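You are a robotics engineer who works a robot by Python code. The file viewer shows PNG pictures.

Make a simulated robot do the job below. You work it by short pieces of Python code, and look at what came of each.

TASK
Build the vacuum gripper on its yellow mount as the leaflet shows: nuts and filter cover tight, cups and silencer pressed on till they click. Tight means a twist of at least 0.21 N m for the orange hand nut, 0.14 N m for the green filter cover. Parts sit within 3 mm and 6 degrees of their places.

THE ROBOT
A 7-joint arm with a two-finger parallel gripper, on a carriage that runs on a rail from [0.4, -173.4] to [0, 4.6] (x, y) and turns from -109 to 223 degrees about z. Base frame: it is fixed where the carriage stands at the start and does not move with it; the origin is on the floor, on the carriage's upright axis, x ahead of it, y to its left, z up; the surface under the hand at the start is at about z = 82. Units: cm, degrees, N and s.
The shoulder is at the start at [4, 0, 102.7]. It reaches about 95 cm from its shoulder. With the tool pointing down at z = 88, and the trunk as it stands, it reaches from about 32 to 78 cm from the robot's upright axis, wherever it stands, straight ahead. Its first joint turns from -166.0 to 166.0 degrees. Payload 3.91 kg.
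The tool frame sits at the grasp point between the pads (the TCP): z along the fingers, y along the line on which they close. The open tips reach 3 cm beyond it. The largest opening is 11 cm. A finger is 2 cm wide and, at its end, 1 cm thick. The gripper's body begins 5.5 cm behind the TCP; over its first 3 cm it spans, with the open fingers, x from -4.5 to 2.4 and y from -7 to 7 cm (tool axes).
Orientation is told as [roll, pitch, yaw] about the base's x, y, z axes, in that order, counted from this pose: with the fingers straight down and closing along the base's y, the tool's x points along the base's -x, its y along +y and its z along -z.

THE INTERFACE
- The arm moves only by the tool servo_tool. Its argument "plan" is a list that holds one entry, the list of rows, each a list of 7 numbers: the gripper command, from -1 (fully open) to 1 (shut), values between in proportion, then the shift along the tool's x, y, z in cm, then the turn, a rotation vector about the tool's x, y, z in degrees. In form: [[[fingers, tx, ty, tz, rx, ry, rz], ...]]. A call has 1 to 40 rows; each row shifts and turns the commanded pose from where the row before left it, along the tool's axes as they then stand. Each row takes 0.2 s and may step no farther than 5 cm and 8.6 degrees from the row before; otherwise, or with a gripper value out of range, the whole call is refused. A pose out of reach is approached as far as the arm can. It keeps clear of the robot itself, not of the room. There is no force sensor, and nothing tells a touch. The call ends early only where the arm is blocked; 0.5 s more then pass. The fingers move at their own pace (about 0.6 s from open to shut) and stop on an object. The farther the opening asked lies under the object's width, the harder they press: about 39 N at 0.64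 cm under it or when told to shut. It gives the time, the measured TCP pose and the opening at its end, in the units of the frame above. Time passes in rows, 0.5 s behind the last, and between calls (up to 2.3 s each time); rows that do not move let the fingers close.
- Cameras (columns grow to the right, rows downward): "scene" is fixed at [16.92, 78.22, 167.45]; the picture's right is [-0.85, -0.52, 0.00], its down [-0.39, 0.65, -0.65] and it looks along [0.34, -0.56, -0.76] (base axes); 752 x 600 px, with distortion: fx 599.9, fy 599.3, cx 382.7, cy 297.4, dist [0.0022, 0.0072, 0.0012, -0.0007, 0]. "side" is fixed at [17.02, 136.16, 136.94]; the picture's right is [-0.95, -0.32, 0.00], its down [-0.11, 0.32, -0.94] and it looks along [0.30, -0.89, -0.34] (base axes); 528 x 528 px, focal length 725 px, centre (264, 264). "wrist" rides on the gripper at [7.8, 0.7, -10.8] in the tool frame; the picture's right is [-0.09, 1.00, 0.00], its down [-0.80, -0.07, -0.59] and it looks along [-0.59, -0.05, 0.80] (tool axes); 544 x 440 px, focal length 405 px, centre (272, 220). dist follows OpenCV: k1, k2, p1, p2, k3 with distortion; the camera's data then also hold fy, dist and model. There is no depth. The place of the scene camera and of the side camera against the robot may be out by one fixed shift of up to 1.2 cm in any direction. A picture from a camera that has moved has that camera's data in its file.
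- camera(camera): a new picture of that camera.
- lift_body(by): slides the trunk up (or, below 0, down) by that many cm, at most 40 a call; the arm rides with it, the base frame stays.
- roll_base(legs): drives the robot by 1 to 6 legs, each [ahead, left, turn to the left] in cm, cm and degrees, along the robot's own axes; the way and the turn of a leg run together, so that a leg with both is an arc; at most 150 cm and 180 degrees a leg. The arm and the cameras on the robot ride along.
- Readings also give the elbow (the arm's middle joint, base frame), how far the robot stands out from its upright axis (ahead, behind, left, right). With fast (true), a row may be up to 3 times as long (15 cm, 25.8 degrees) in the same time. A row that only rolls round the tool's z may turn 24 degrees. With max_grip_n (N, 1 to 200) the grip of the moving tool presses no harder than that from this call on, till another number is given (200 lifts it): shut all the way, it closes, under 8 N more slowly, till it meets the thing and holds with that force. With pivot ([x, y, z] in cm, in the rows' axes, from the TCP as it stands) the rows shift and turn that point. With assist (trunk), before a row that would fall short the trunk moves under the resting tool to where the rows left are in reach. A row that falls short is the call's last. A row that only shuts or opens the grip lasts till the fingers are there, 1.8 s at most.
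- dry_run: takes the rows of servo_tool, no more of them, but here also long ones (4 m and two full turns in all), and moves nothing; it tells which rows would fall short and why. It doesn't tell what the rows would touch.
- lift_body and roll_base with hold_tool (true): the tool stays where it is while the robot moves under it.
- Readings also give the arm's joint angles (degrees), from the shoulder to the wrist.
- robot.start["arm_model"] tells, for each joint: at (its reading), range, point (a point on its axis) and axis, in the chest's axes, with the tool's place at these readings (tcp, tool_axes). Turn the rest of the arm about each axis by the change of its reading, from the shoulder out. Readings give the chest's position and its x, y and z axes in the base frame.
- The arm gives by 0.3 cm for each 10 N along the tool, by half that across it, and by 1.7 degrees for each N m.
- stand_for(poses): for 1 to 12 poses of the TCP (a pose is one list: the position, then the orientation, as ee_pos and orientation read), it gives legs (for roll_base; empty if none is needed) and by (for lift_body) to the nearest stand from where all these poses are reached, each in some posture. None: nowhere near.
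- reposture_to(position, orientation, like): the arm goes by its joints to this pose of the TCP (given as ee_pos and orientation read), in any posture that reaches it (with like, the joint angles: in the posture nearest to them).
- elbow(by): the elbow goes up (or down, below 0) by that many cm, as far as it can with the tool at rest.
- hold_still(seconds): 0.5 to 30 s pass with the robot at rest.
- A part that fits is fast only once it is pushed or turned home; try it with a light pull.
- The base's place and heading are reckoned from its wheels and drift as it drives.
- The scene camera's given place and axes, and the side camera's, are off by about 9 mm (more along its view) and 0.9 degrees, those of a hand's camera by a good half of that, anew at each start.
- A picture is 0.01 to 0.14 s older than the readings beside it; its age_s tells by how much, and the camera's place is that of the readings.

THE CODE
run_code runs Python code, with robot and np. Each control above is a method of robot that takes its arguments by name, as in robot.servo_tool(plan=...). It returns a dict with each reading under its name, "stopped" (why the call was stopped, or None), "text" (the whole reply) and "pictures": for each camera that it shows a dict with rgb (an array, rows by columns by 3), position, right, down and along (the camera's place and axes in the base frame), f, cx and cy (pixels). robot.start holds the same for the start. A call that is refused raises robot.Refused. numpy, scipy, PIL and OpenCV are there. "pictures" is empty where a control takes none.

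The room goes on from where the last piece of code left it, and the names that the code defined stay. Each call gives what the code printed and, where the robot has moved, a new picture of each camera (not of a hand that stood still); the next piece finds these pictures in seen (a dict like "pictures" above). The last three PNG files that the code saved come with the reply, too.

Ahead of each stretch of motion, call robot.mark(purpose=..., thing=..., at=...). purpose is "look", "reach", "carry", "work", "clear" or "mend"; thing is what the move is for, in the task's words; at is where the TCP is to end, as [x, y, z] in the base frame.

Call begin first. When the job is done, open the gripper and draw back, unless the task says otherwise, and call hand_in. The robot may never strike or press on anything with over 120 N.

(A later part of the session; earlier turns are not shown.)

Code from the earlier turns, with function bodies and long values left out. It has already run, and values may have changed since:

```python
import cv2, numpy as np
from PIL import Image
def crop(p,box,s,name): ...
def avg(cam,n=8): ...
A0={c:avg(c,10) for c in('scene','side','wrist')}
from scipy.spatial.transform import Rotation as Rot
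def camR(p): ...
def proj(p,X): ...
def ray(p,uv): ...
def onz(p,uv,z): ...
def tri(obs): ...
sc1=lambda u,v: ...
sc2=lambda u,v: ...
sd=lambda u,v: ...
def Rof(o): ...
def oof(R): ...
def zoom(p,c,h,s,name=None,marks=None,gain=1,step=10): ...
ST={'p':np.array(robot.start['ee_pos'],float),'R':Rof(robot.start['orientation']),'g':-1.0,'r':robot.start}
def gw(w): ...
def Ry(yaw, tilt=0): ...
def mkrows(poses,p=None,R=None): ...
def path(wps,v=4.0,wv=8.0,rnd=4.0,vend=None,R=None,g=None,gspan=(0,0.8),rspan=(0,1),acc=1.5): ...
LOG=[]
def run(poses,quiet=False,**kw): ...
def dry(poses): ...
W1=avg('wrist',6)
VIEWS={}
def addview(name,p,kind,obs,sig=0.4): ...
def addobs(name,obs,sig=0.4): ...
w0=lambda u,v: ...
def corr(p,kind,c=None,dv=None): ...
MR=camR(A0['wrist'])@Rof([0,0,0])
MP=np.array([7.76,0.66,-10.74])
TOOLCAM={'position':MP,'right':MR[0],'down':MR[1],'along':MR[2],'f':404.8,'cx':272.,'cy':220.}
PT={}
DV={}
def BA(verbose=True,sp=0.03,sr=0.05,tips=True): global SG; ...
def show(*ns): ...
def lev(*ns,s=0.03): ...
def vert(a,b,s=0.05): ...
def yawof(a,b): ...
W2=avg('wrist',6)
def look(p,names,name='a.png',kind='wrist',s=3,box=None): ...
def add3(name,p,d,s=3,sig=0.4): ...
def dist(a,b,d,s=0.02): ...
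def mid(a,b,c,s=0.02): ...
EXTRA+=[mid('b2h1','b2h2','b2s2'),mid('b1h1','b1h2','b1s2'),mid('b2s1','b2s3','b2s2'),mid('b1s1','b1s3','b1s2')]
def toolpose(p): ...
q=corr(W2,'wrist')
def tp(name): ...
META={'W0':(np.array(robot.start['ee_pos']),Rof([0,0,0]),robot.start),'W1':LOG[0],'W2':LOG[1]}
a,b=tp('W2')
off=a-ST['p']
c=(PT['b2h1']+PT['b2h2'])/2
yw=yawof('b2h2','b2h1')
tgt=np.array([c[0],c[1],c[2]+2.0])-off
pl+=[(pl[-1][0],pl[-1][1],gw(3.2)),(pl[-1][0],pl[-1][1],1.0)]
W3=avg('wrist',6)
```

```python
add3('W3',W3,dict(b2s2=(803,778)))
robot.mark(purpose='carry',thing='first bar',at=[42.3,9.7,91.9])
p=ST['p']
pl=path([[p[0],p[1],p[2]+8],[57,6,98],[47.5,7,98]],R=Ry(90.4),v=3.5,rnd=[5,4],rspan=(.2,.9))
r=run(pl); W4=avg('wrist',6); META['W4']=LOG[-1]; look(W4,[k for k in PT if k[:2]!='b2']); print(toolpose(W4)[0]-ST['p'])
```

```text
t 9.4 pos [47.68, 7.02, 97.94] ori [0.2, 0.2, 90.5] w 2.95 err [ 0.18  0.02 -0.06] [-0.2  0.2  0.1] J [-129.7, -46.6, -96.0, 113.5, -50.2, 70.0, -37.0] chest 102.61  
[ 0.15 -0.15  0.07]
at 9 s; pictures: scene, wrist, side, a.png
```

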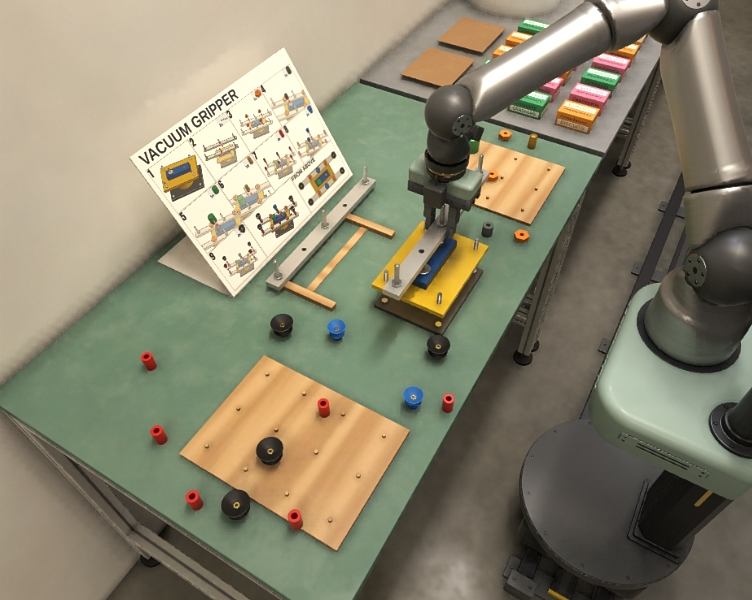

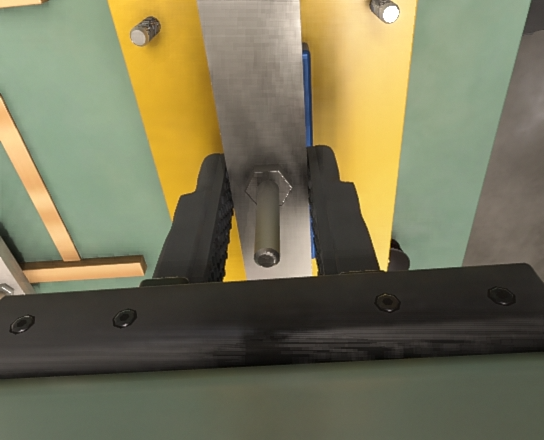

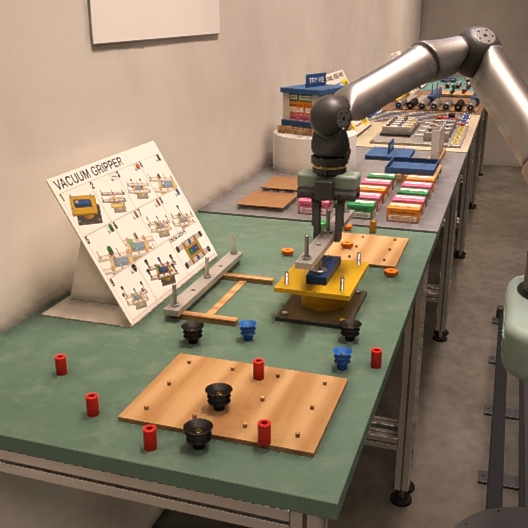

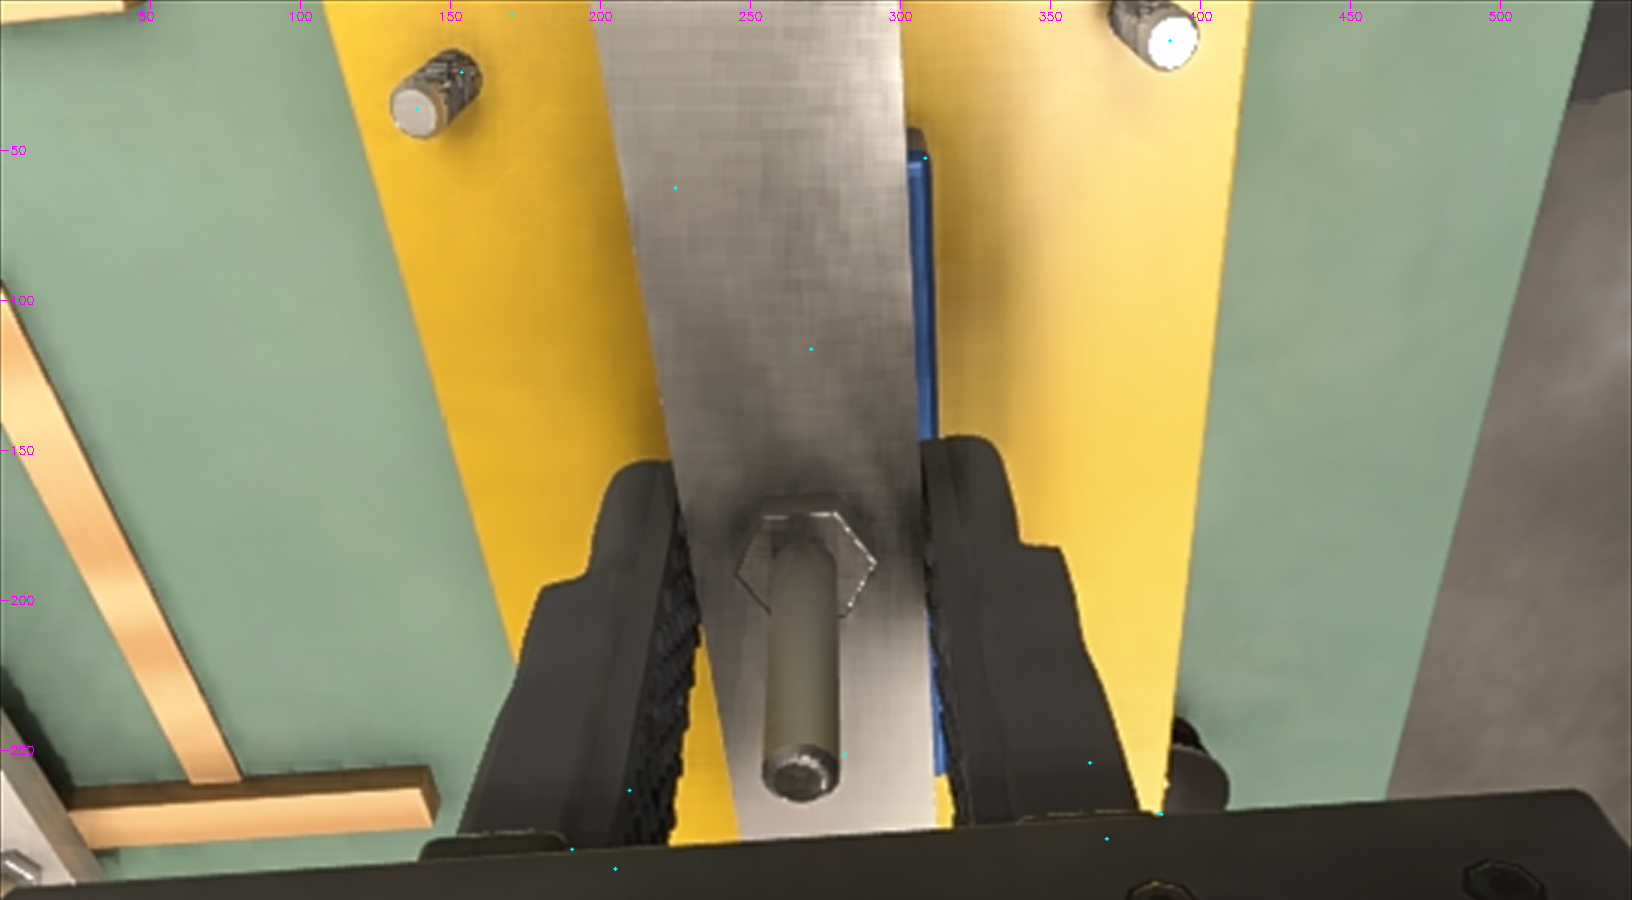

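```python
add3('W4',W4,dict(sD=(415,113),sC=(1172,43)))
EXTRA+=[lambda P:(P['sA']+P['sC']-P['sB']-P['sD'])[:2]/.02,lambda P:(np.linalg.norm(P['sA']-P['sC'])-np.linalg.norm(P['sB']-P['sD']))/.02,
        lambda P:(np.linalg.norm(P['sA']-P['sD'])-np.linalg.norm(P['b2h1']-P['b2h2']))/.02,lambda P:(np.linalg.norm(P['sA']-P['sD'])-np.linalg.norm(P['b1h1']-P['b1h2']))/.02]
BA(); show('sA','sB','sC','sD','b2h1','b2h2','y4')
TC=lambda:corr(TOOLCAM,'wrist')
a,b=tp('W3'); H=[b.T@(PT[k]-a) for k in('b2h1','b2h2','b2s2')]; print(H)
def edge_x(p,v,u0,h=4):
    g=p['f32'][int(v)-1:int(v)+2].mean(0); d=np.linalg.norm(np.diff(g,axis=0),axis=1); i0=int(round(u0))-1
    i=i0-h+np.argmax(d[i0-h:i0+h+1]); ww=d[i-2:i+3]-d[i-3:i+4].min(); return (np.arange(i-2,i+3)+1)@ww/ww.sum()
for v,ul,ur in[(10.5,198.5,299.5),(35.5,203,300.5),(270.5,244.5,311)]:
    l=onz(TC(),(edge_x(W4,v,ul),v),H[0][2]); rr=onz(TC(),(edge_x(W4,v,ur),v),H[0][2]); print(l,rr,(l+rr)/2)
# yellow plate's long edges
q=corr(W4,'wrist',dv=DV['W4'])
for v,ul,ur in[(10.5,111,416),(100.5,137,406),(200.5,165,395)]:
    print(onz(q,(edge_x(W4,v,ul),v),PT['y4'][2]),onz(q,(edge_x(W4,v,ur),v),PT['y4'][2]))
print(yawof('sC','sB'))
```

```text
{'scene': array([-0.11,  0.38,  0.08, -0.13,  0.35,  0.76]), 'side': array([ 0.32, -0.07, -0.48,  0.18, -0.25, -0.03]), 'wrist': array([ 0.21,  0.02, -0.63, -0.02, -0.18, -0.04])} sig wrist [0.07 0.07 0.14 0.1  0.12 0.11]
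sc rms 0.34  [('bd8', array([-3.16, -1.13]))]
sd rms 0.22  [('y3', array([ 0.06, -1.22]))]
W0 rms 0.27 [ 0.    0.   -0.    0.    0.01  0.01] [('bd8', array([-0.04, -1.13]))]
W1 rms 0.19 [-0.    0.01  0.02  0.02 -0.01  0.02] []
W2 rms 0.13 [ 0.01 -0.01 -0.01 -0.01 -0.   -0.03] []
W3 rms 0.03 [-0.    0.01  0.01  0.01  0.    0.  ] []
W4 rms 0.11 [-0.01 -0.01 -0.01 -0.01  0.01 -0.  ] []
tips rms 0.59  [(0, array([-1.16, -0.18]))]
sA [52.68 17.2  91.2 ] [0.07 0.09 0.15]
sB [42.27 17.16 91.21] [0.07 0.08 0.15]
sC [42.33  2.15 91.22] [0.06 0.07 0.15]
sD [52.75  2.2  91.2 ] [0.06 0.08 0.15]
b2h1 [61.96 13.14 84.1 ] [0.06 0.1  0.15]
b2h2 [64.03 -1.71 84.13] [0.07 0.09 0.16]
y4 [54.47  0.25 88.67] [0.06 0.07 0.14]
[array([-7.43,  0.03,  2.04]), array([ 7.57, -0.  ,  2.05]), array([ 0.07,  0.02, -2.33])]
[ 6.15 -1.52  2.04] [5.88 1.48 2.04] [ 6.02 -0.02  2.04]
[ 5.46 -1.51  2.04] [5.19 1.49 2.04] [ 5.32 -0.01  2.04]
[-4.44 -1.5   2.04] [-4.7   1.52  2.04] [-4.57  0.01  2.04]
[54.54  1.44 88.67] [40.56  2.56 88.67]
[54.5   5.67 88.67] [40.51  6.79 88.67]
[54.46 11.94 88.67] [40.46 13.06 88.67]
90.2409689670907
at 9 s; pictures: none, as the robot has not moved
```

```python
a,b=tp('W4'); off=a-ST['p']; print(off,oof(b))
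T=np.array([42.30,9.725,94.95])
r=run(path([[43,9.3,97.3],T-off],R=Ry(90.15),v=3,rnd=2))
W5=avg('wrist',4); a,b=toolpose(W5); print(a-T,oof(b))
S=avg('scene',4); D=avg('side',4)
hs=[a+b@h for h in H[:2]]; print(hs)
i1=zoom(S,(455,270),(60,60),7,marks=proj(corr(S,'scene'),hs+[PT['sB'],PT['sC']])); i2=zoom(D,(345,262),(50,60),7,marks=proj(corr(D,'side'),hs+[PT['sB'],PT['sC']]))
Image.fromarray(np.hstack([i1,i2])).save('a.png')
```

```text
[ 0.15 -0.16  0.05] [ 0.19  0.17 90.54]
t 10.8 pos [42.2, 10.05, 94.74] ori [0.3, 0.1, 90.4] w 2.95 err [ 0.05  0.16 -0.16] [-0.1   0.3   0.25] J [-130.5, -44.2, -95.7, 123.8, -51.1, 62.9, -28.2] chest 102.61  
[ 0.06  0.14 -0.06] [ 0.12  0.13 90.39]
[array([42.28, 17.29, 92.83]), array([42.41,  2.3 , 92.86])]
at 11 s; pictures: scene, wrist, side, a.png
```

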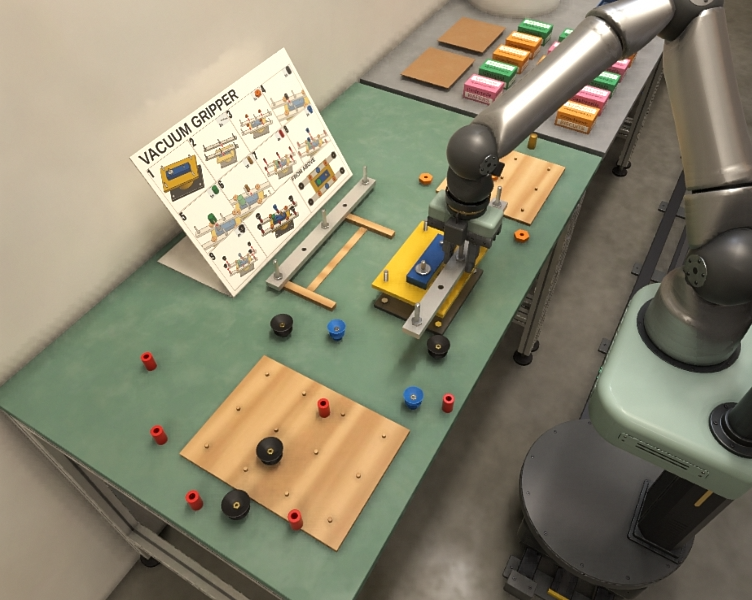

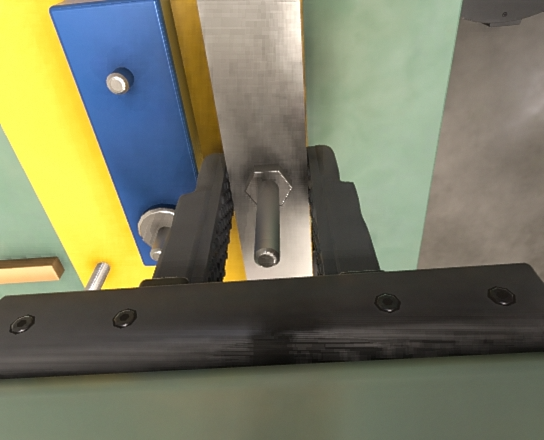

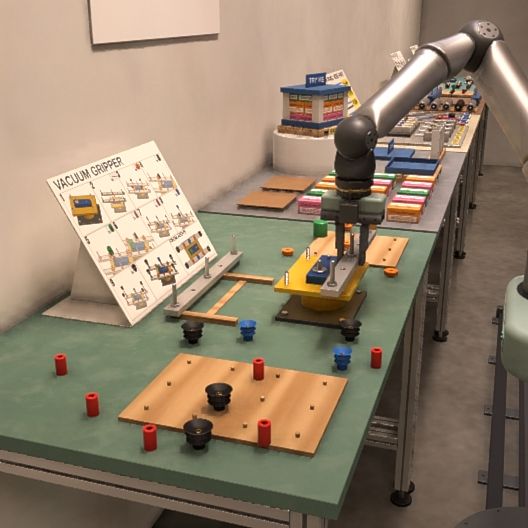

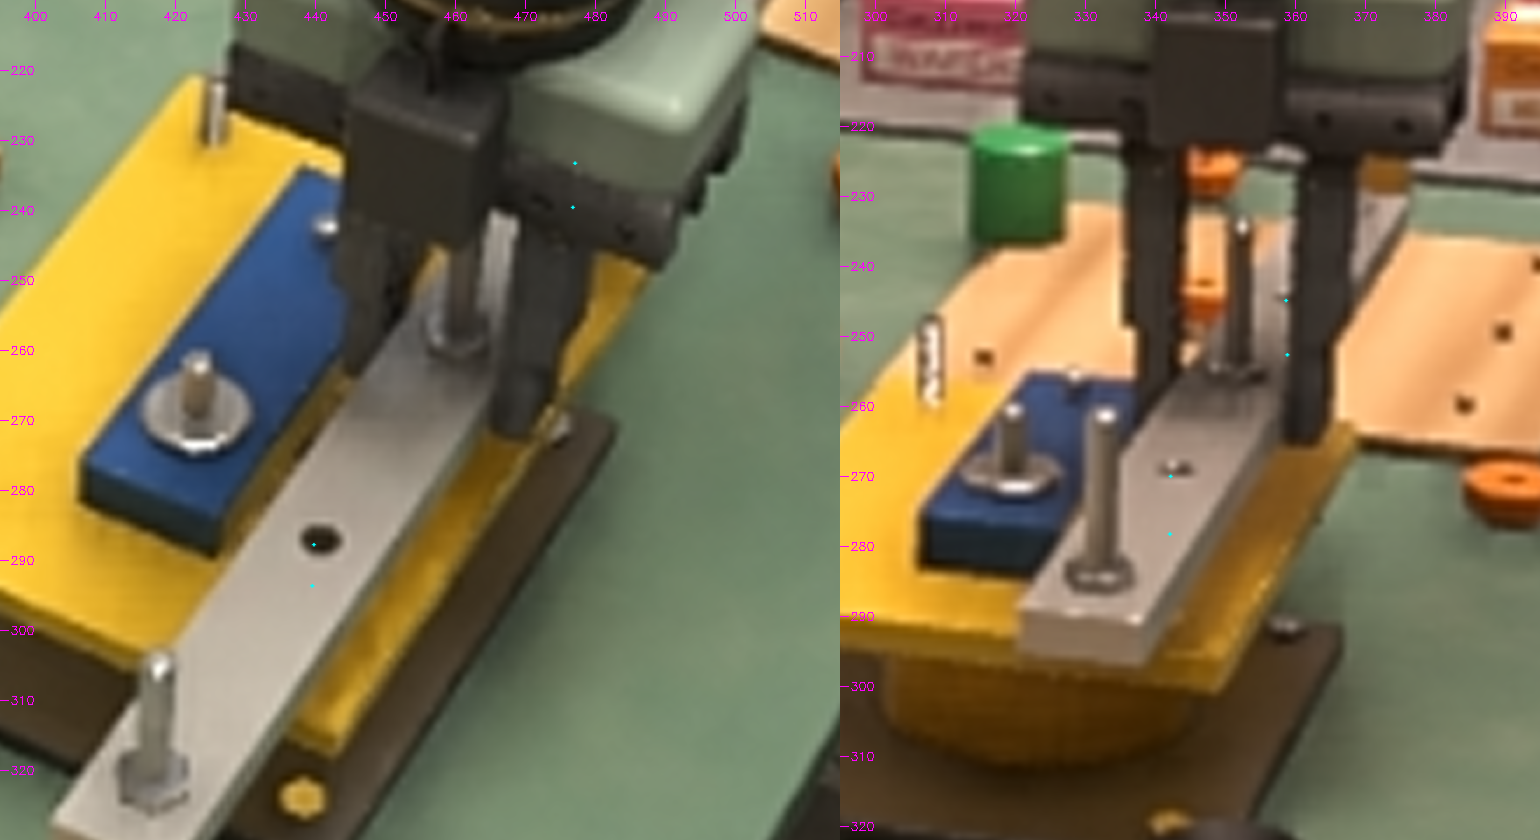

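```python
META['W5']=LOG[-1]
look(W5,['nip','bl1','bl2','spin','sA','sAb','y1'])
i1=zoom(W1,(360,205),(45,45),8,marks=proj(corr(W1,'wrist'),[PT[k] for k in('nip','bl1','bl2')])); i2=zoom(W5,(105,45),(65,45),8,marks=proj(corr(W5,'wrist'),[PT[k] for k in('nip','bl1','bl2')]))
Image.fromarray(np.hstack([i1,i2])).save('b.png')
```

```text
at 11 s; pictures: a.png, b.png
```

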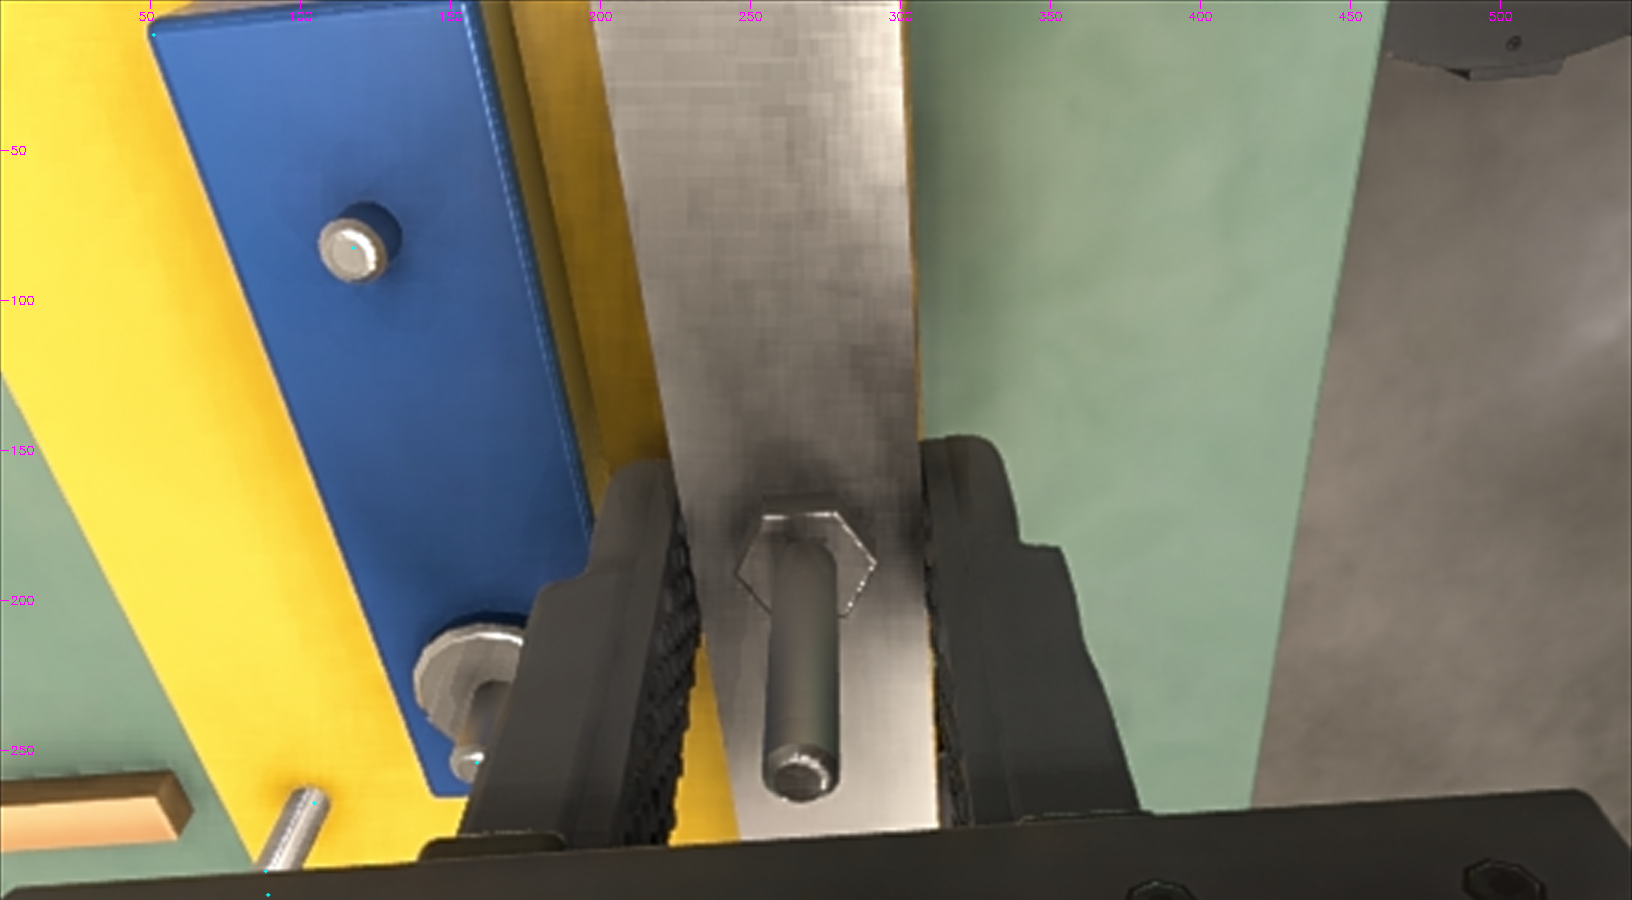

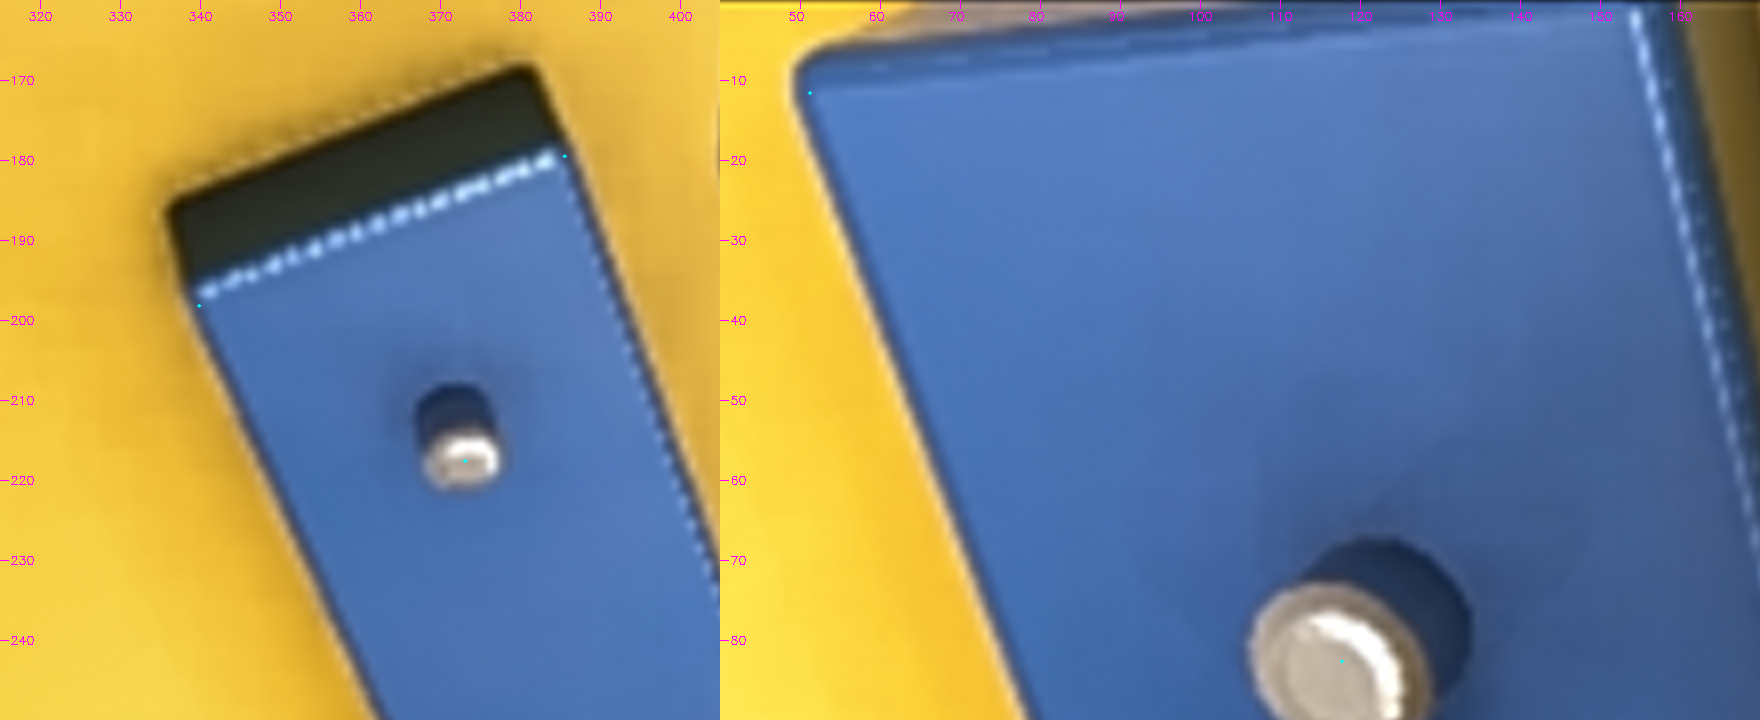

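```python
addview('W5',W5,'wrist',dict(nip=(116.0,84.4),bl1=(51.3,11.5)))
addobs('W1',dict(nip=(373.0,217.9)))
BA(False); show('sB','sC','nip'); print(DV['W5'])
def now():
    p=robot.camera(camera='wrist')['pictures']['wrist']; return toolpose(p)
a,b=tp('W5'); off=a-ST['p']; print(off)
T=np.array([42.29,9.72,94.05])
pl=path([T-off+[0,0,.6],T-off],R=Ry(90.0),v=0.4,rnd=.1,rspan=(0,.4))
r=run(pl); a,b=now(); print(a-T,oof(b))
W6=avg('wrist',2)
def diffim(p,q,box,s=5): return np.hstack([zoom(p,box[0],box[1],s),zoom(q,box[0],box[1],s)])
Image.fromarray(diffim(W5,W6,((268,210),(60,70)))).save('a.png')
```

```text
sB [42.28 17.14 91.24] [0.07 0.08 0.14]
sC [42.34  2.15 91.24] [0.06 0.07 0.14]
nip [47.58  6.05 91.44] [0.06 0.08 0.14]
[-0.01 -0.   -0.   -0.    0.01  0.  ]
[ 0.2  -0.02 -0.01]
t 11.6 pos [42.15, 9.74, 94.23] ori [0.0, 0.0, 89.7] w 2.95 err [ 0.06 -0.    0.17] [ 0.   0.  -0.3] J [-130.6, -44.1, -96.5, 124.5, -51.7, 62.0, -27.4] chest 102.63  
[-0.18 -0.09  0.49] [-0.11  0.24 89.77]
at 12 s; pictures: scene, wrist, side, a.png
```

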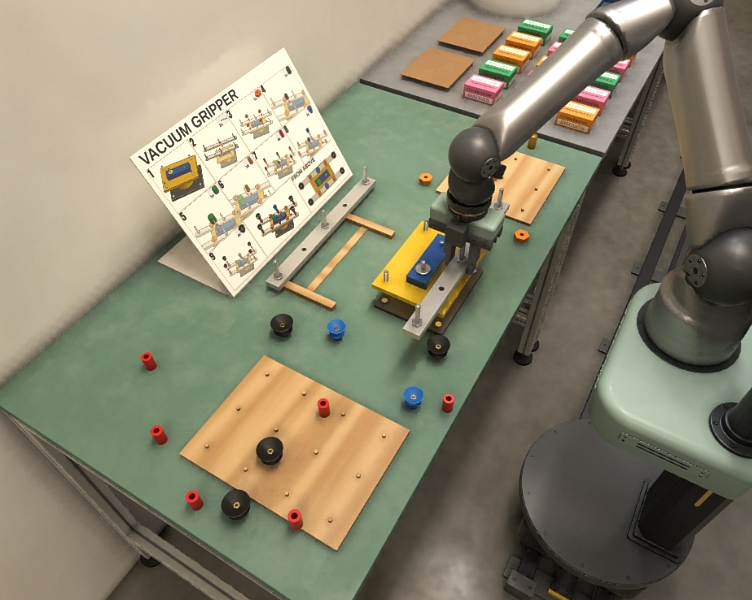

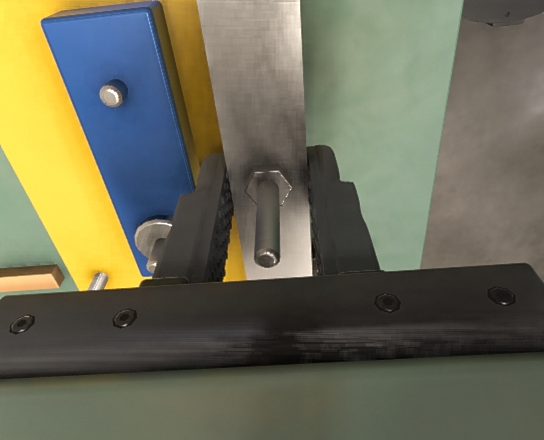

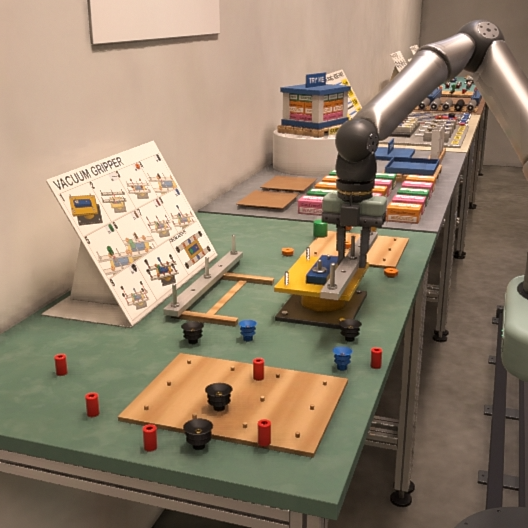

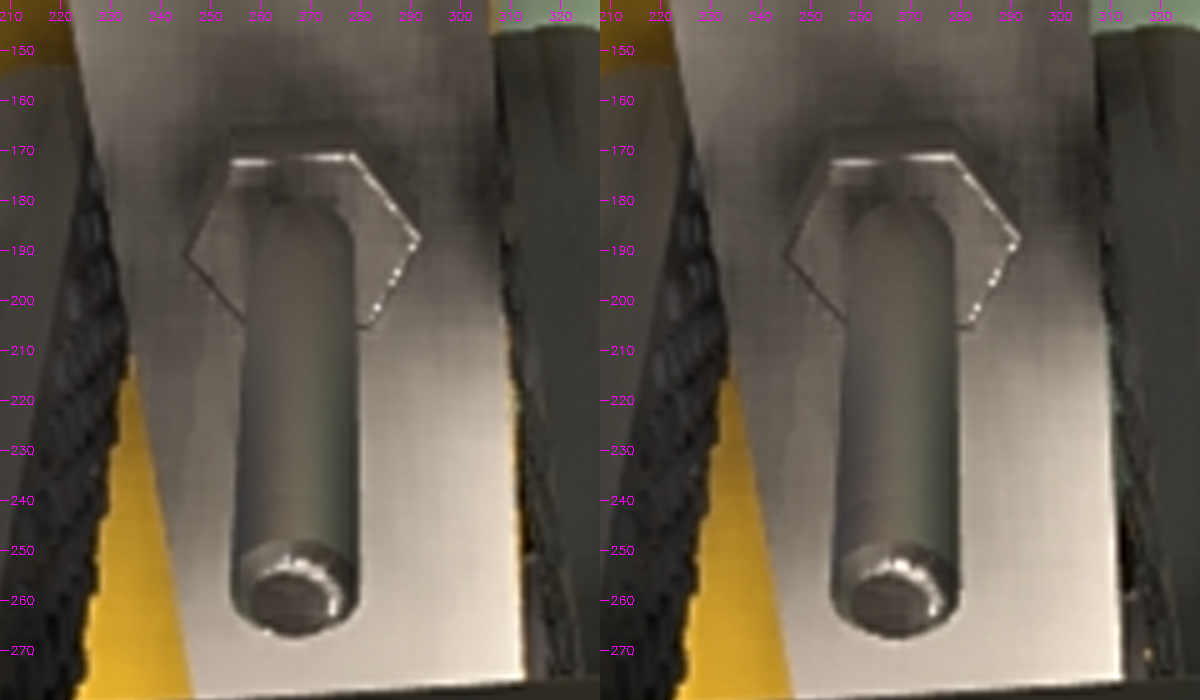

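```python
a,b=now(); print(a,oof(b)); a,b=toolpose(seen['wrist']); print(a,oof(b)); print(ST['p'],oof(ST['R'])); print(ST['r']['text'])
W6=avg('wrist',4); META['W6']=LOG[-1]
look(W6,['nip','bl1','bl2','spin','sA','sAb','y1'])
S2=avg('scene',4); D2=avg('side',4); a,b=toolpose(W6); hs=[a+b@h for h in H[:2]]; print(hs)
i1=zoom(S2,(445,280),(50,60),7,marks=proj(corr(S2,'scene'),hs+[PT['sB'],PT['sC']])); i2=zoom(D2,(345,262),(50,60),7,marks=proj(corr(D2,'side'),hs+[PT['sB'],PT['sC']]))
Image.fromarray(np.hstack([i1,i2])).save('b.png')
i1=zoom(W2,(285,226),(18,18),16); i2=zoom(W4,(143,32),(18,18),16); i3=zoom(W1,(163,172),(18,18),16)
Image.fromarray(np.hstack([i1,i2,i3])).save('c.png')
```

```text
[42.11  9.63 94.54] [-0.11  0.24 89.77]
[42.11  9.63 94.54] [-0.11  0.24 89.77]
[42.09  9.74 94.06] [ 0.  0. 90.]
time: 11.6
ee_pos: [42.15, 9.74, 94.23]
orientation: [0.0, 0.0, 89.7]
width: 2.95
joint angles: [-130.6, -44.1, -96.5, 124.5, -51.7, 62.0, -27.4]
elbow: [24.11, -17.6, 129.68]
joints allow a turn about the tool's z of: [230.0, -160.0]
trunk travel left (down, up): [-47.2, 11.8]
robot x, y, heading: [-0.03, -0.14, 0.0]
stands out: [47.7, 20.9, 25.6, 194.4]
chest position: [-0.03, -0.03, 102.63]
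chest axes: [[1.0, 0.0, 0.0003], [0.0, 1.0, 0.0], [-0.0003, 0.0, 1.0]]
[array([42.12, 17.06, 92.46]), array([42.09,  2.06, 92.52])]
at 12 s; pictures: a.png, b.png, c.png
```

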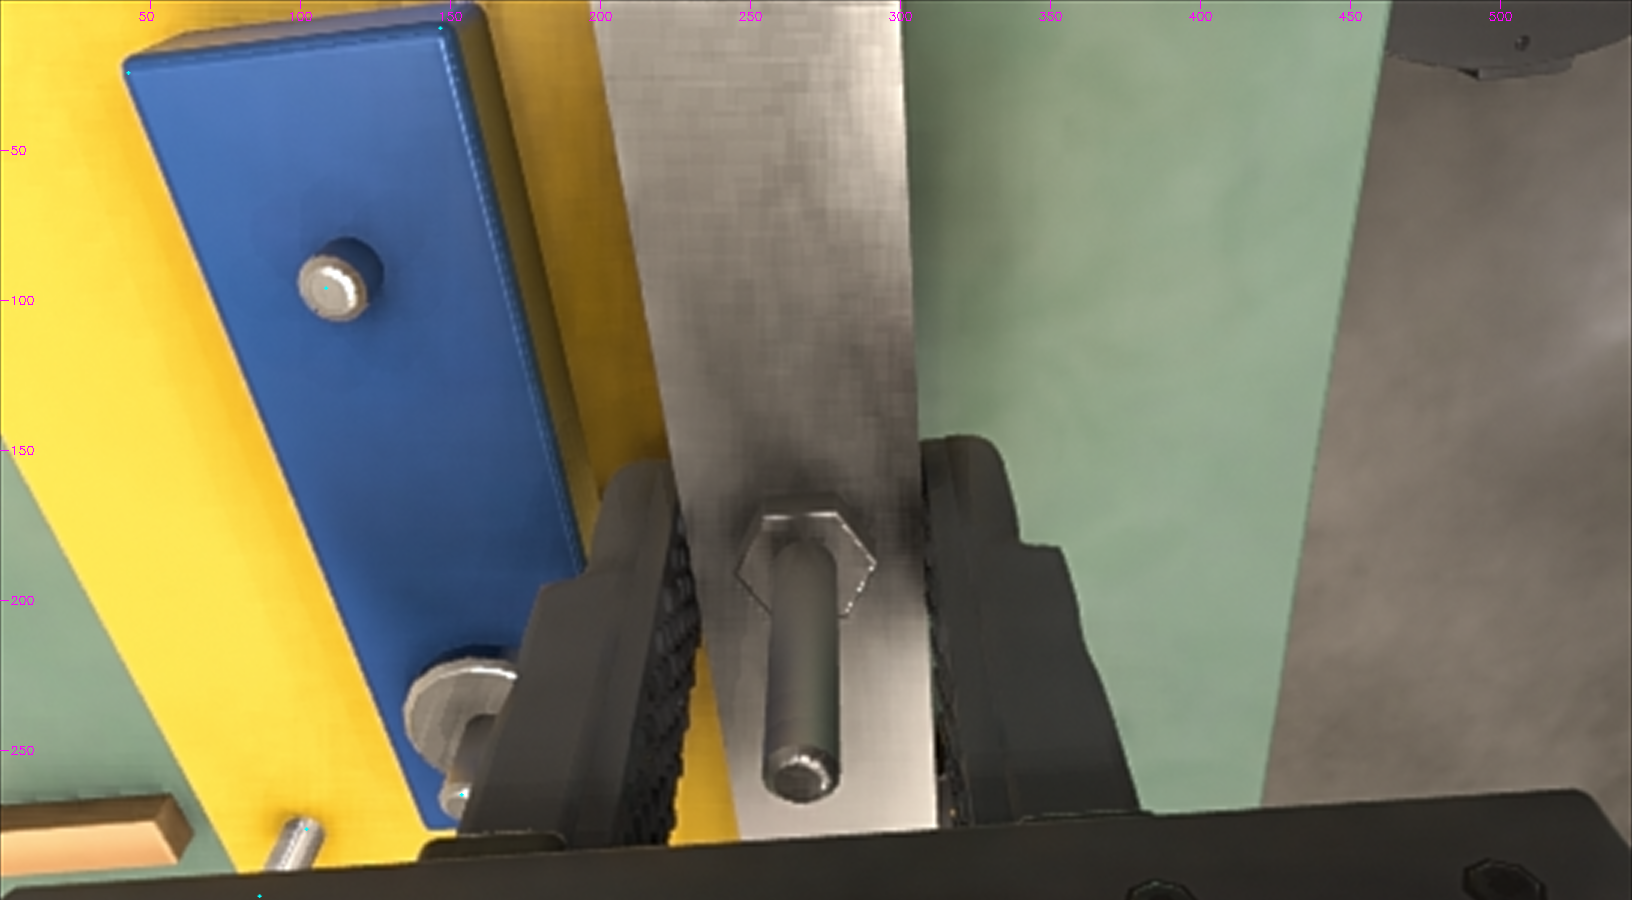

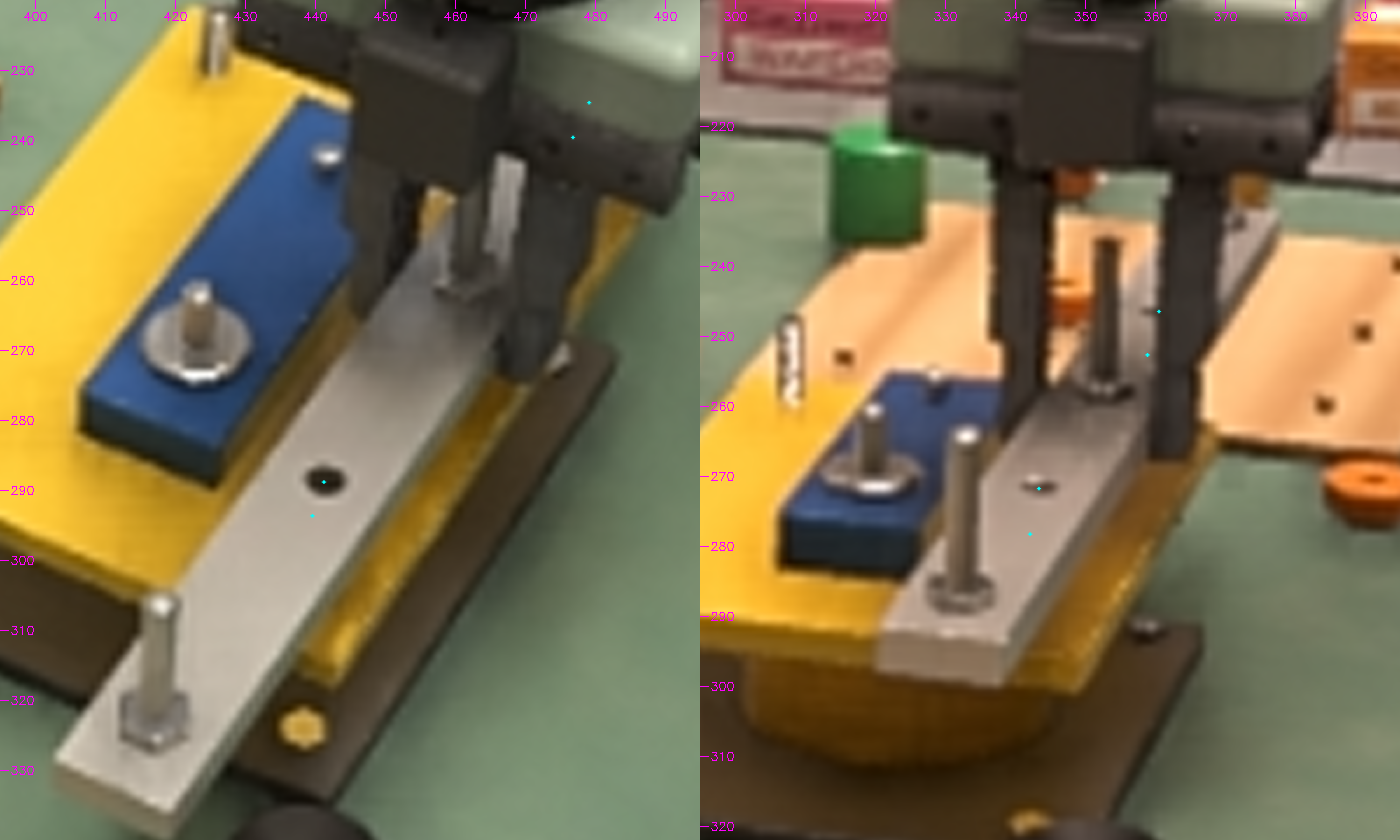

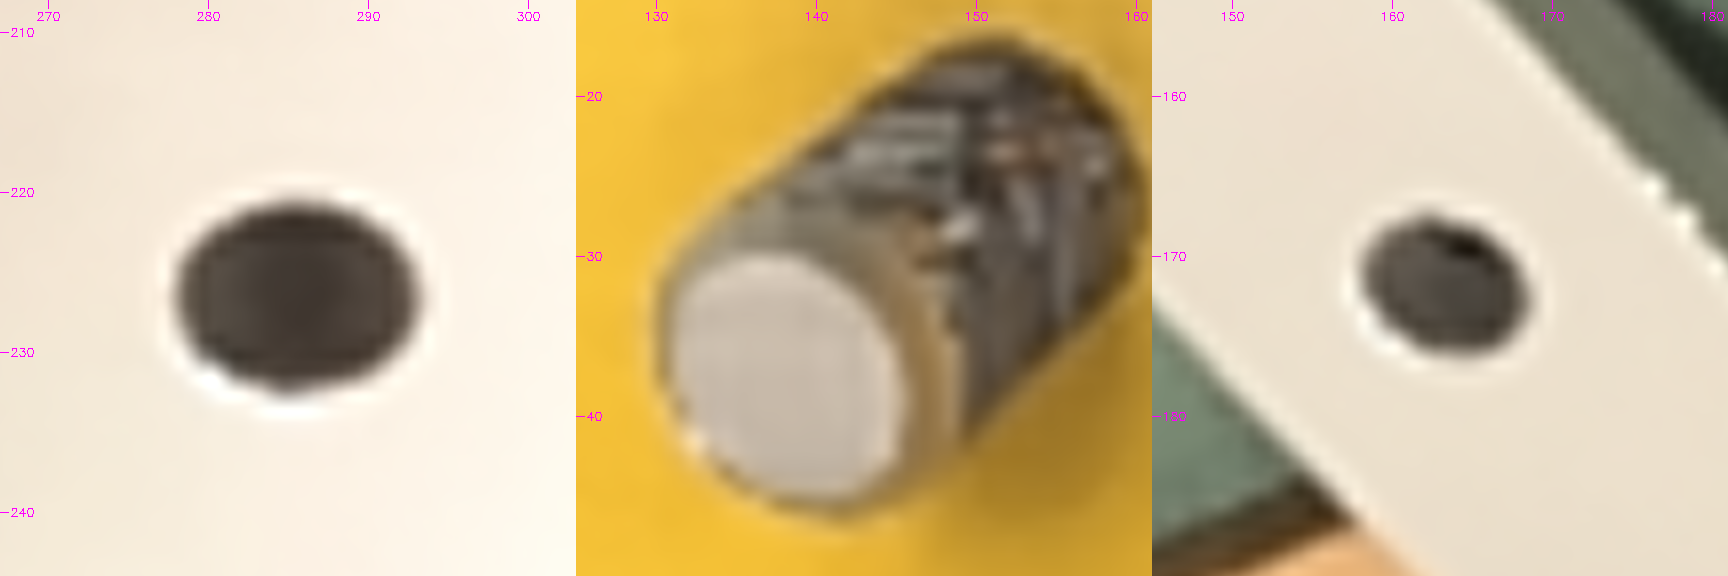

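```python
robot.mark(purpose='carry',thing='first bar',at=[42.3,9.7,91.9])
p=np.array([42.17,9.85,94.45])
r=run([(np.array([42.12,9.78,94.45]),Ry(90.15),1),(p,Ry(90.25),1),(p,Ry(90.25),1)]); a,b=now(); print(a,a-p,oof(b),[a+b@h for h in H[:2]])
```

```text
t 12.7 pos [42.15, 9.93, 94.39] ori [0.2, 0.1, 90.2] w 2.95 err [-0.02  0.08 -0.06] [-0.1   0.2  -0.05] J [-130.7, -44.2, -96.4, 124.3, -51.6, 62.2, -27.8] chest 102.61  
[42.32  9.71 94.46] [ 0.15 -0.14  0.01] [ 0.11  0.15 90.22] [array([42.26, 17.14, 92.4 ]), array([42.35,  2.14, 92.43])]
at 13 s; pictures: scene, wrist, side
```

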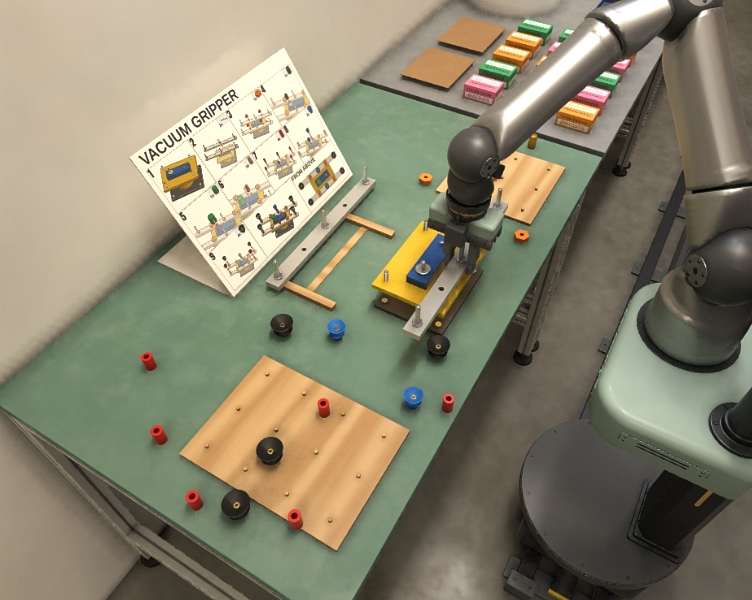

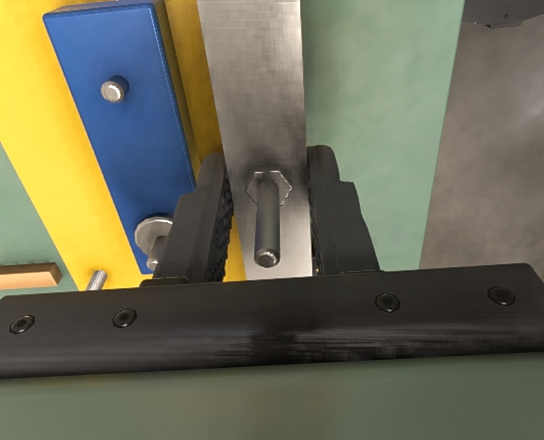

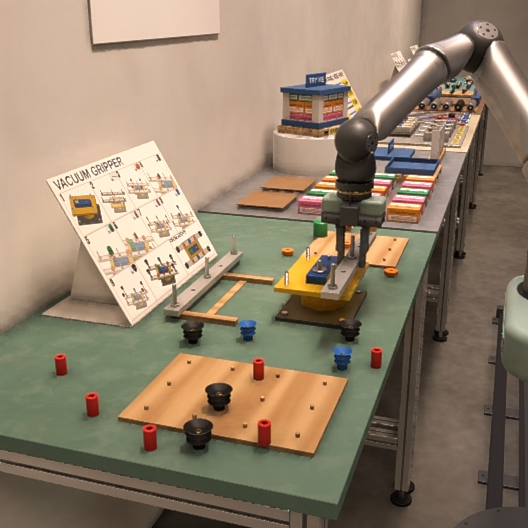

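```python
OFF=np.array([0.15,-0.145,0.01])
def down(zs,R=None,g=None,**kw):
    p=ST['p']; return run([(np.array([p[0],p[1],z]),ST['R'] if R is None else R,ST['g'] if g is None else g) for z in zs],**kw)
def dev():
    a,b=now(); d=a-ST['p']-OFF; print('  at',a,'dev',d,'rot',Rot.from_matrix(b@ST['R'].T).as_rotvec(degrees=True)); return d
down([94.3,94.1,93.9]); d=dev()
if d[2]<0.15:
    down([93.5,93.0,92.5,92.15,91.95,91.88]); d=dev()
```

```text
t 13.4 pos [42.29, 9.93, 93.76] ori [0.2, 0.1, 90.2] w 2.95 err [ 0.12  0.08 -0.14] [-0.1   0.2  -0.05] J [-131.3, -44.6, -97.2, 124.4, -52.3, 61.8, -27.5] chest 102.61  
  at [42.31  9.72 94.01] dev [-0.01  0.02  0.1 ] rot [-0.23  0.1   0.09]
t 14.8 pos [42.3, 10.0, 92.03] ori [0.2, 0.1, 90.1] w 2.95 err [0.13 0.15 0.15] [-0.1   0.2  -0.15] J [-133.0, -45.5, -100.1, 125.3, -54.6, 59.7, -26.0] chest 102.62  
  at [42.16  9.79 92.02] dev [-0.16  0.09  0.13] rot [-0.15  0.08 -0.05]
at 15 s; pictures: scene, wrist, side
```

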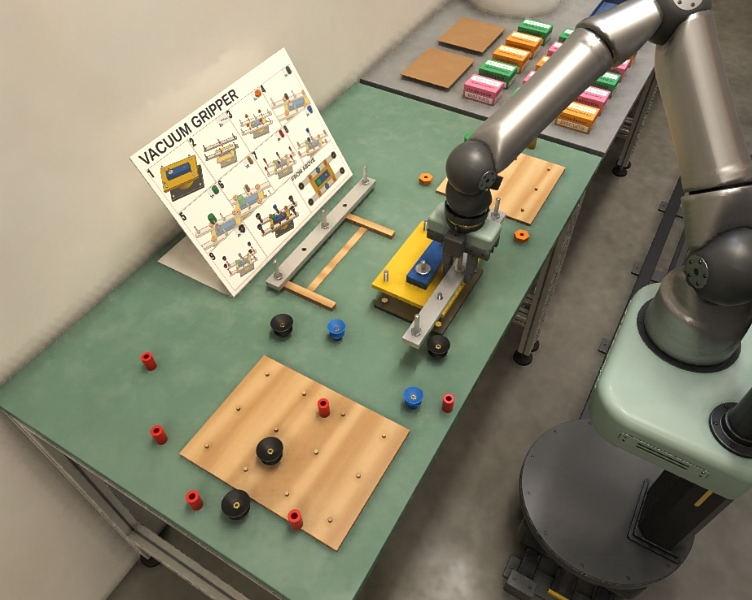

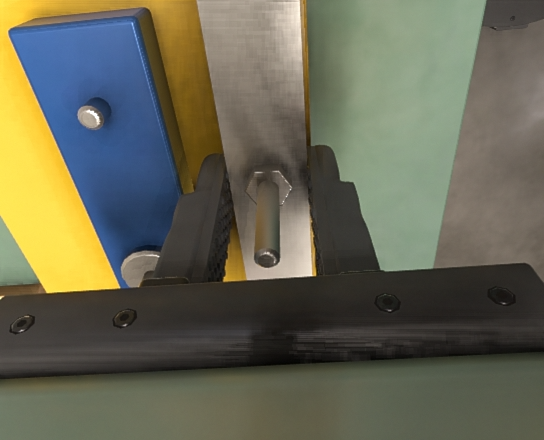

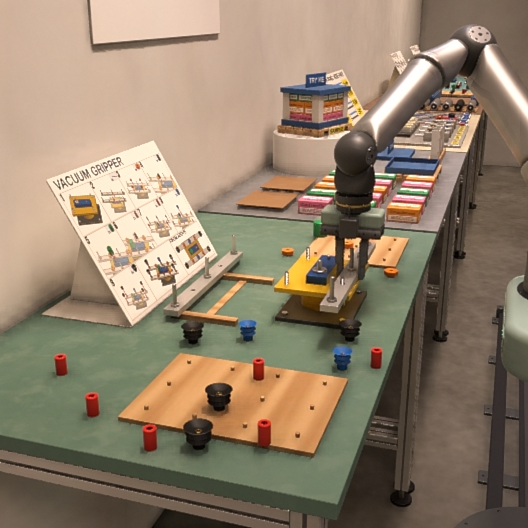

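```python
dev()
W7=avg('wrist',3); META['W7']=LOG[-1]
robot.mark(purpose='clear',thing='first bar',at=[42.3,9.7,99])
p=ST['p']; run([(p,ST['R'],gw(3.8)),(p,ST['R'],gw(3.8))],quiet=True)
c=(PT['b1h1']+PT['b1h2'])/2; yw=yawof('b1h2','b1h1'); print(c,yw)
robot.mark(purpose='reach',thing='second bar',at=[c[0],c[1],86.1])
pl=path([[p[0],p[1],99.5],[c[0]-4,c[1],99],[c[0]-.15,c[1]+.15,93]],R=Ry(yw),g=gw(4.4),gspan=(.3,.6),rspan=(.3,.9),rnd=[2,4])
dry(pl); run(pl); dev()
W8=avg('wrist',4); META['W8']=LOG[-1]; look(W8,[k for k in PT if k[:2]=='b1'])
```

```text
at [42.16  9.79 92.02] dev [-0.16  0.09  0.13] rot [-0.15  0.08 -0.05]
[72.85  6.98 84.13] 90.84891777912085
every row is in reach
t 18.7 pos [72.7, 6.98, 92.95] ori [0.0, 0.2, 90.5] w 4.37 err [ 0.   -0.15 -0.05] [-0.2  -0.   -0.35] J [-163.0, -70.0, -113.6, 51.1, -59.8, 85.7, -62.0] chest 102.61  
  at [72.88  6.78 93.04] dev [ 0.03 -0.21  0.03] rot [-0.33  0.15 -0.18]
at 19 s; pictures: scene, wrist, side, a.png
```

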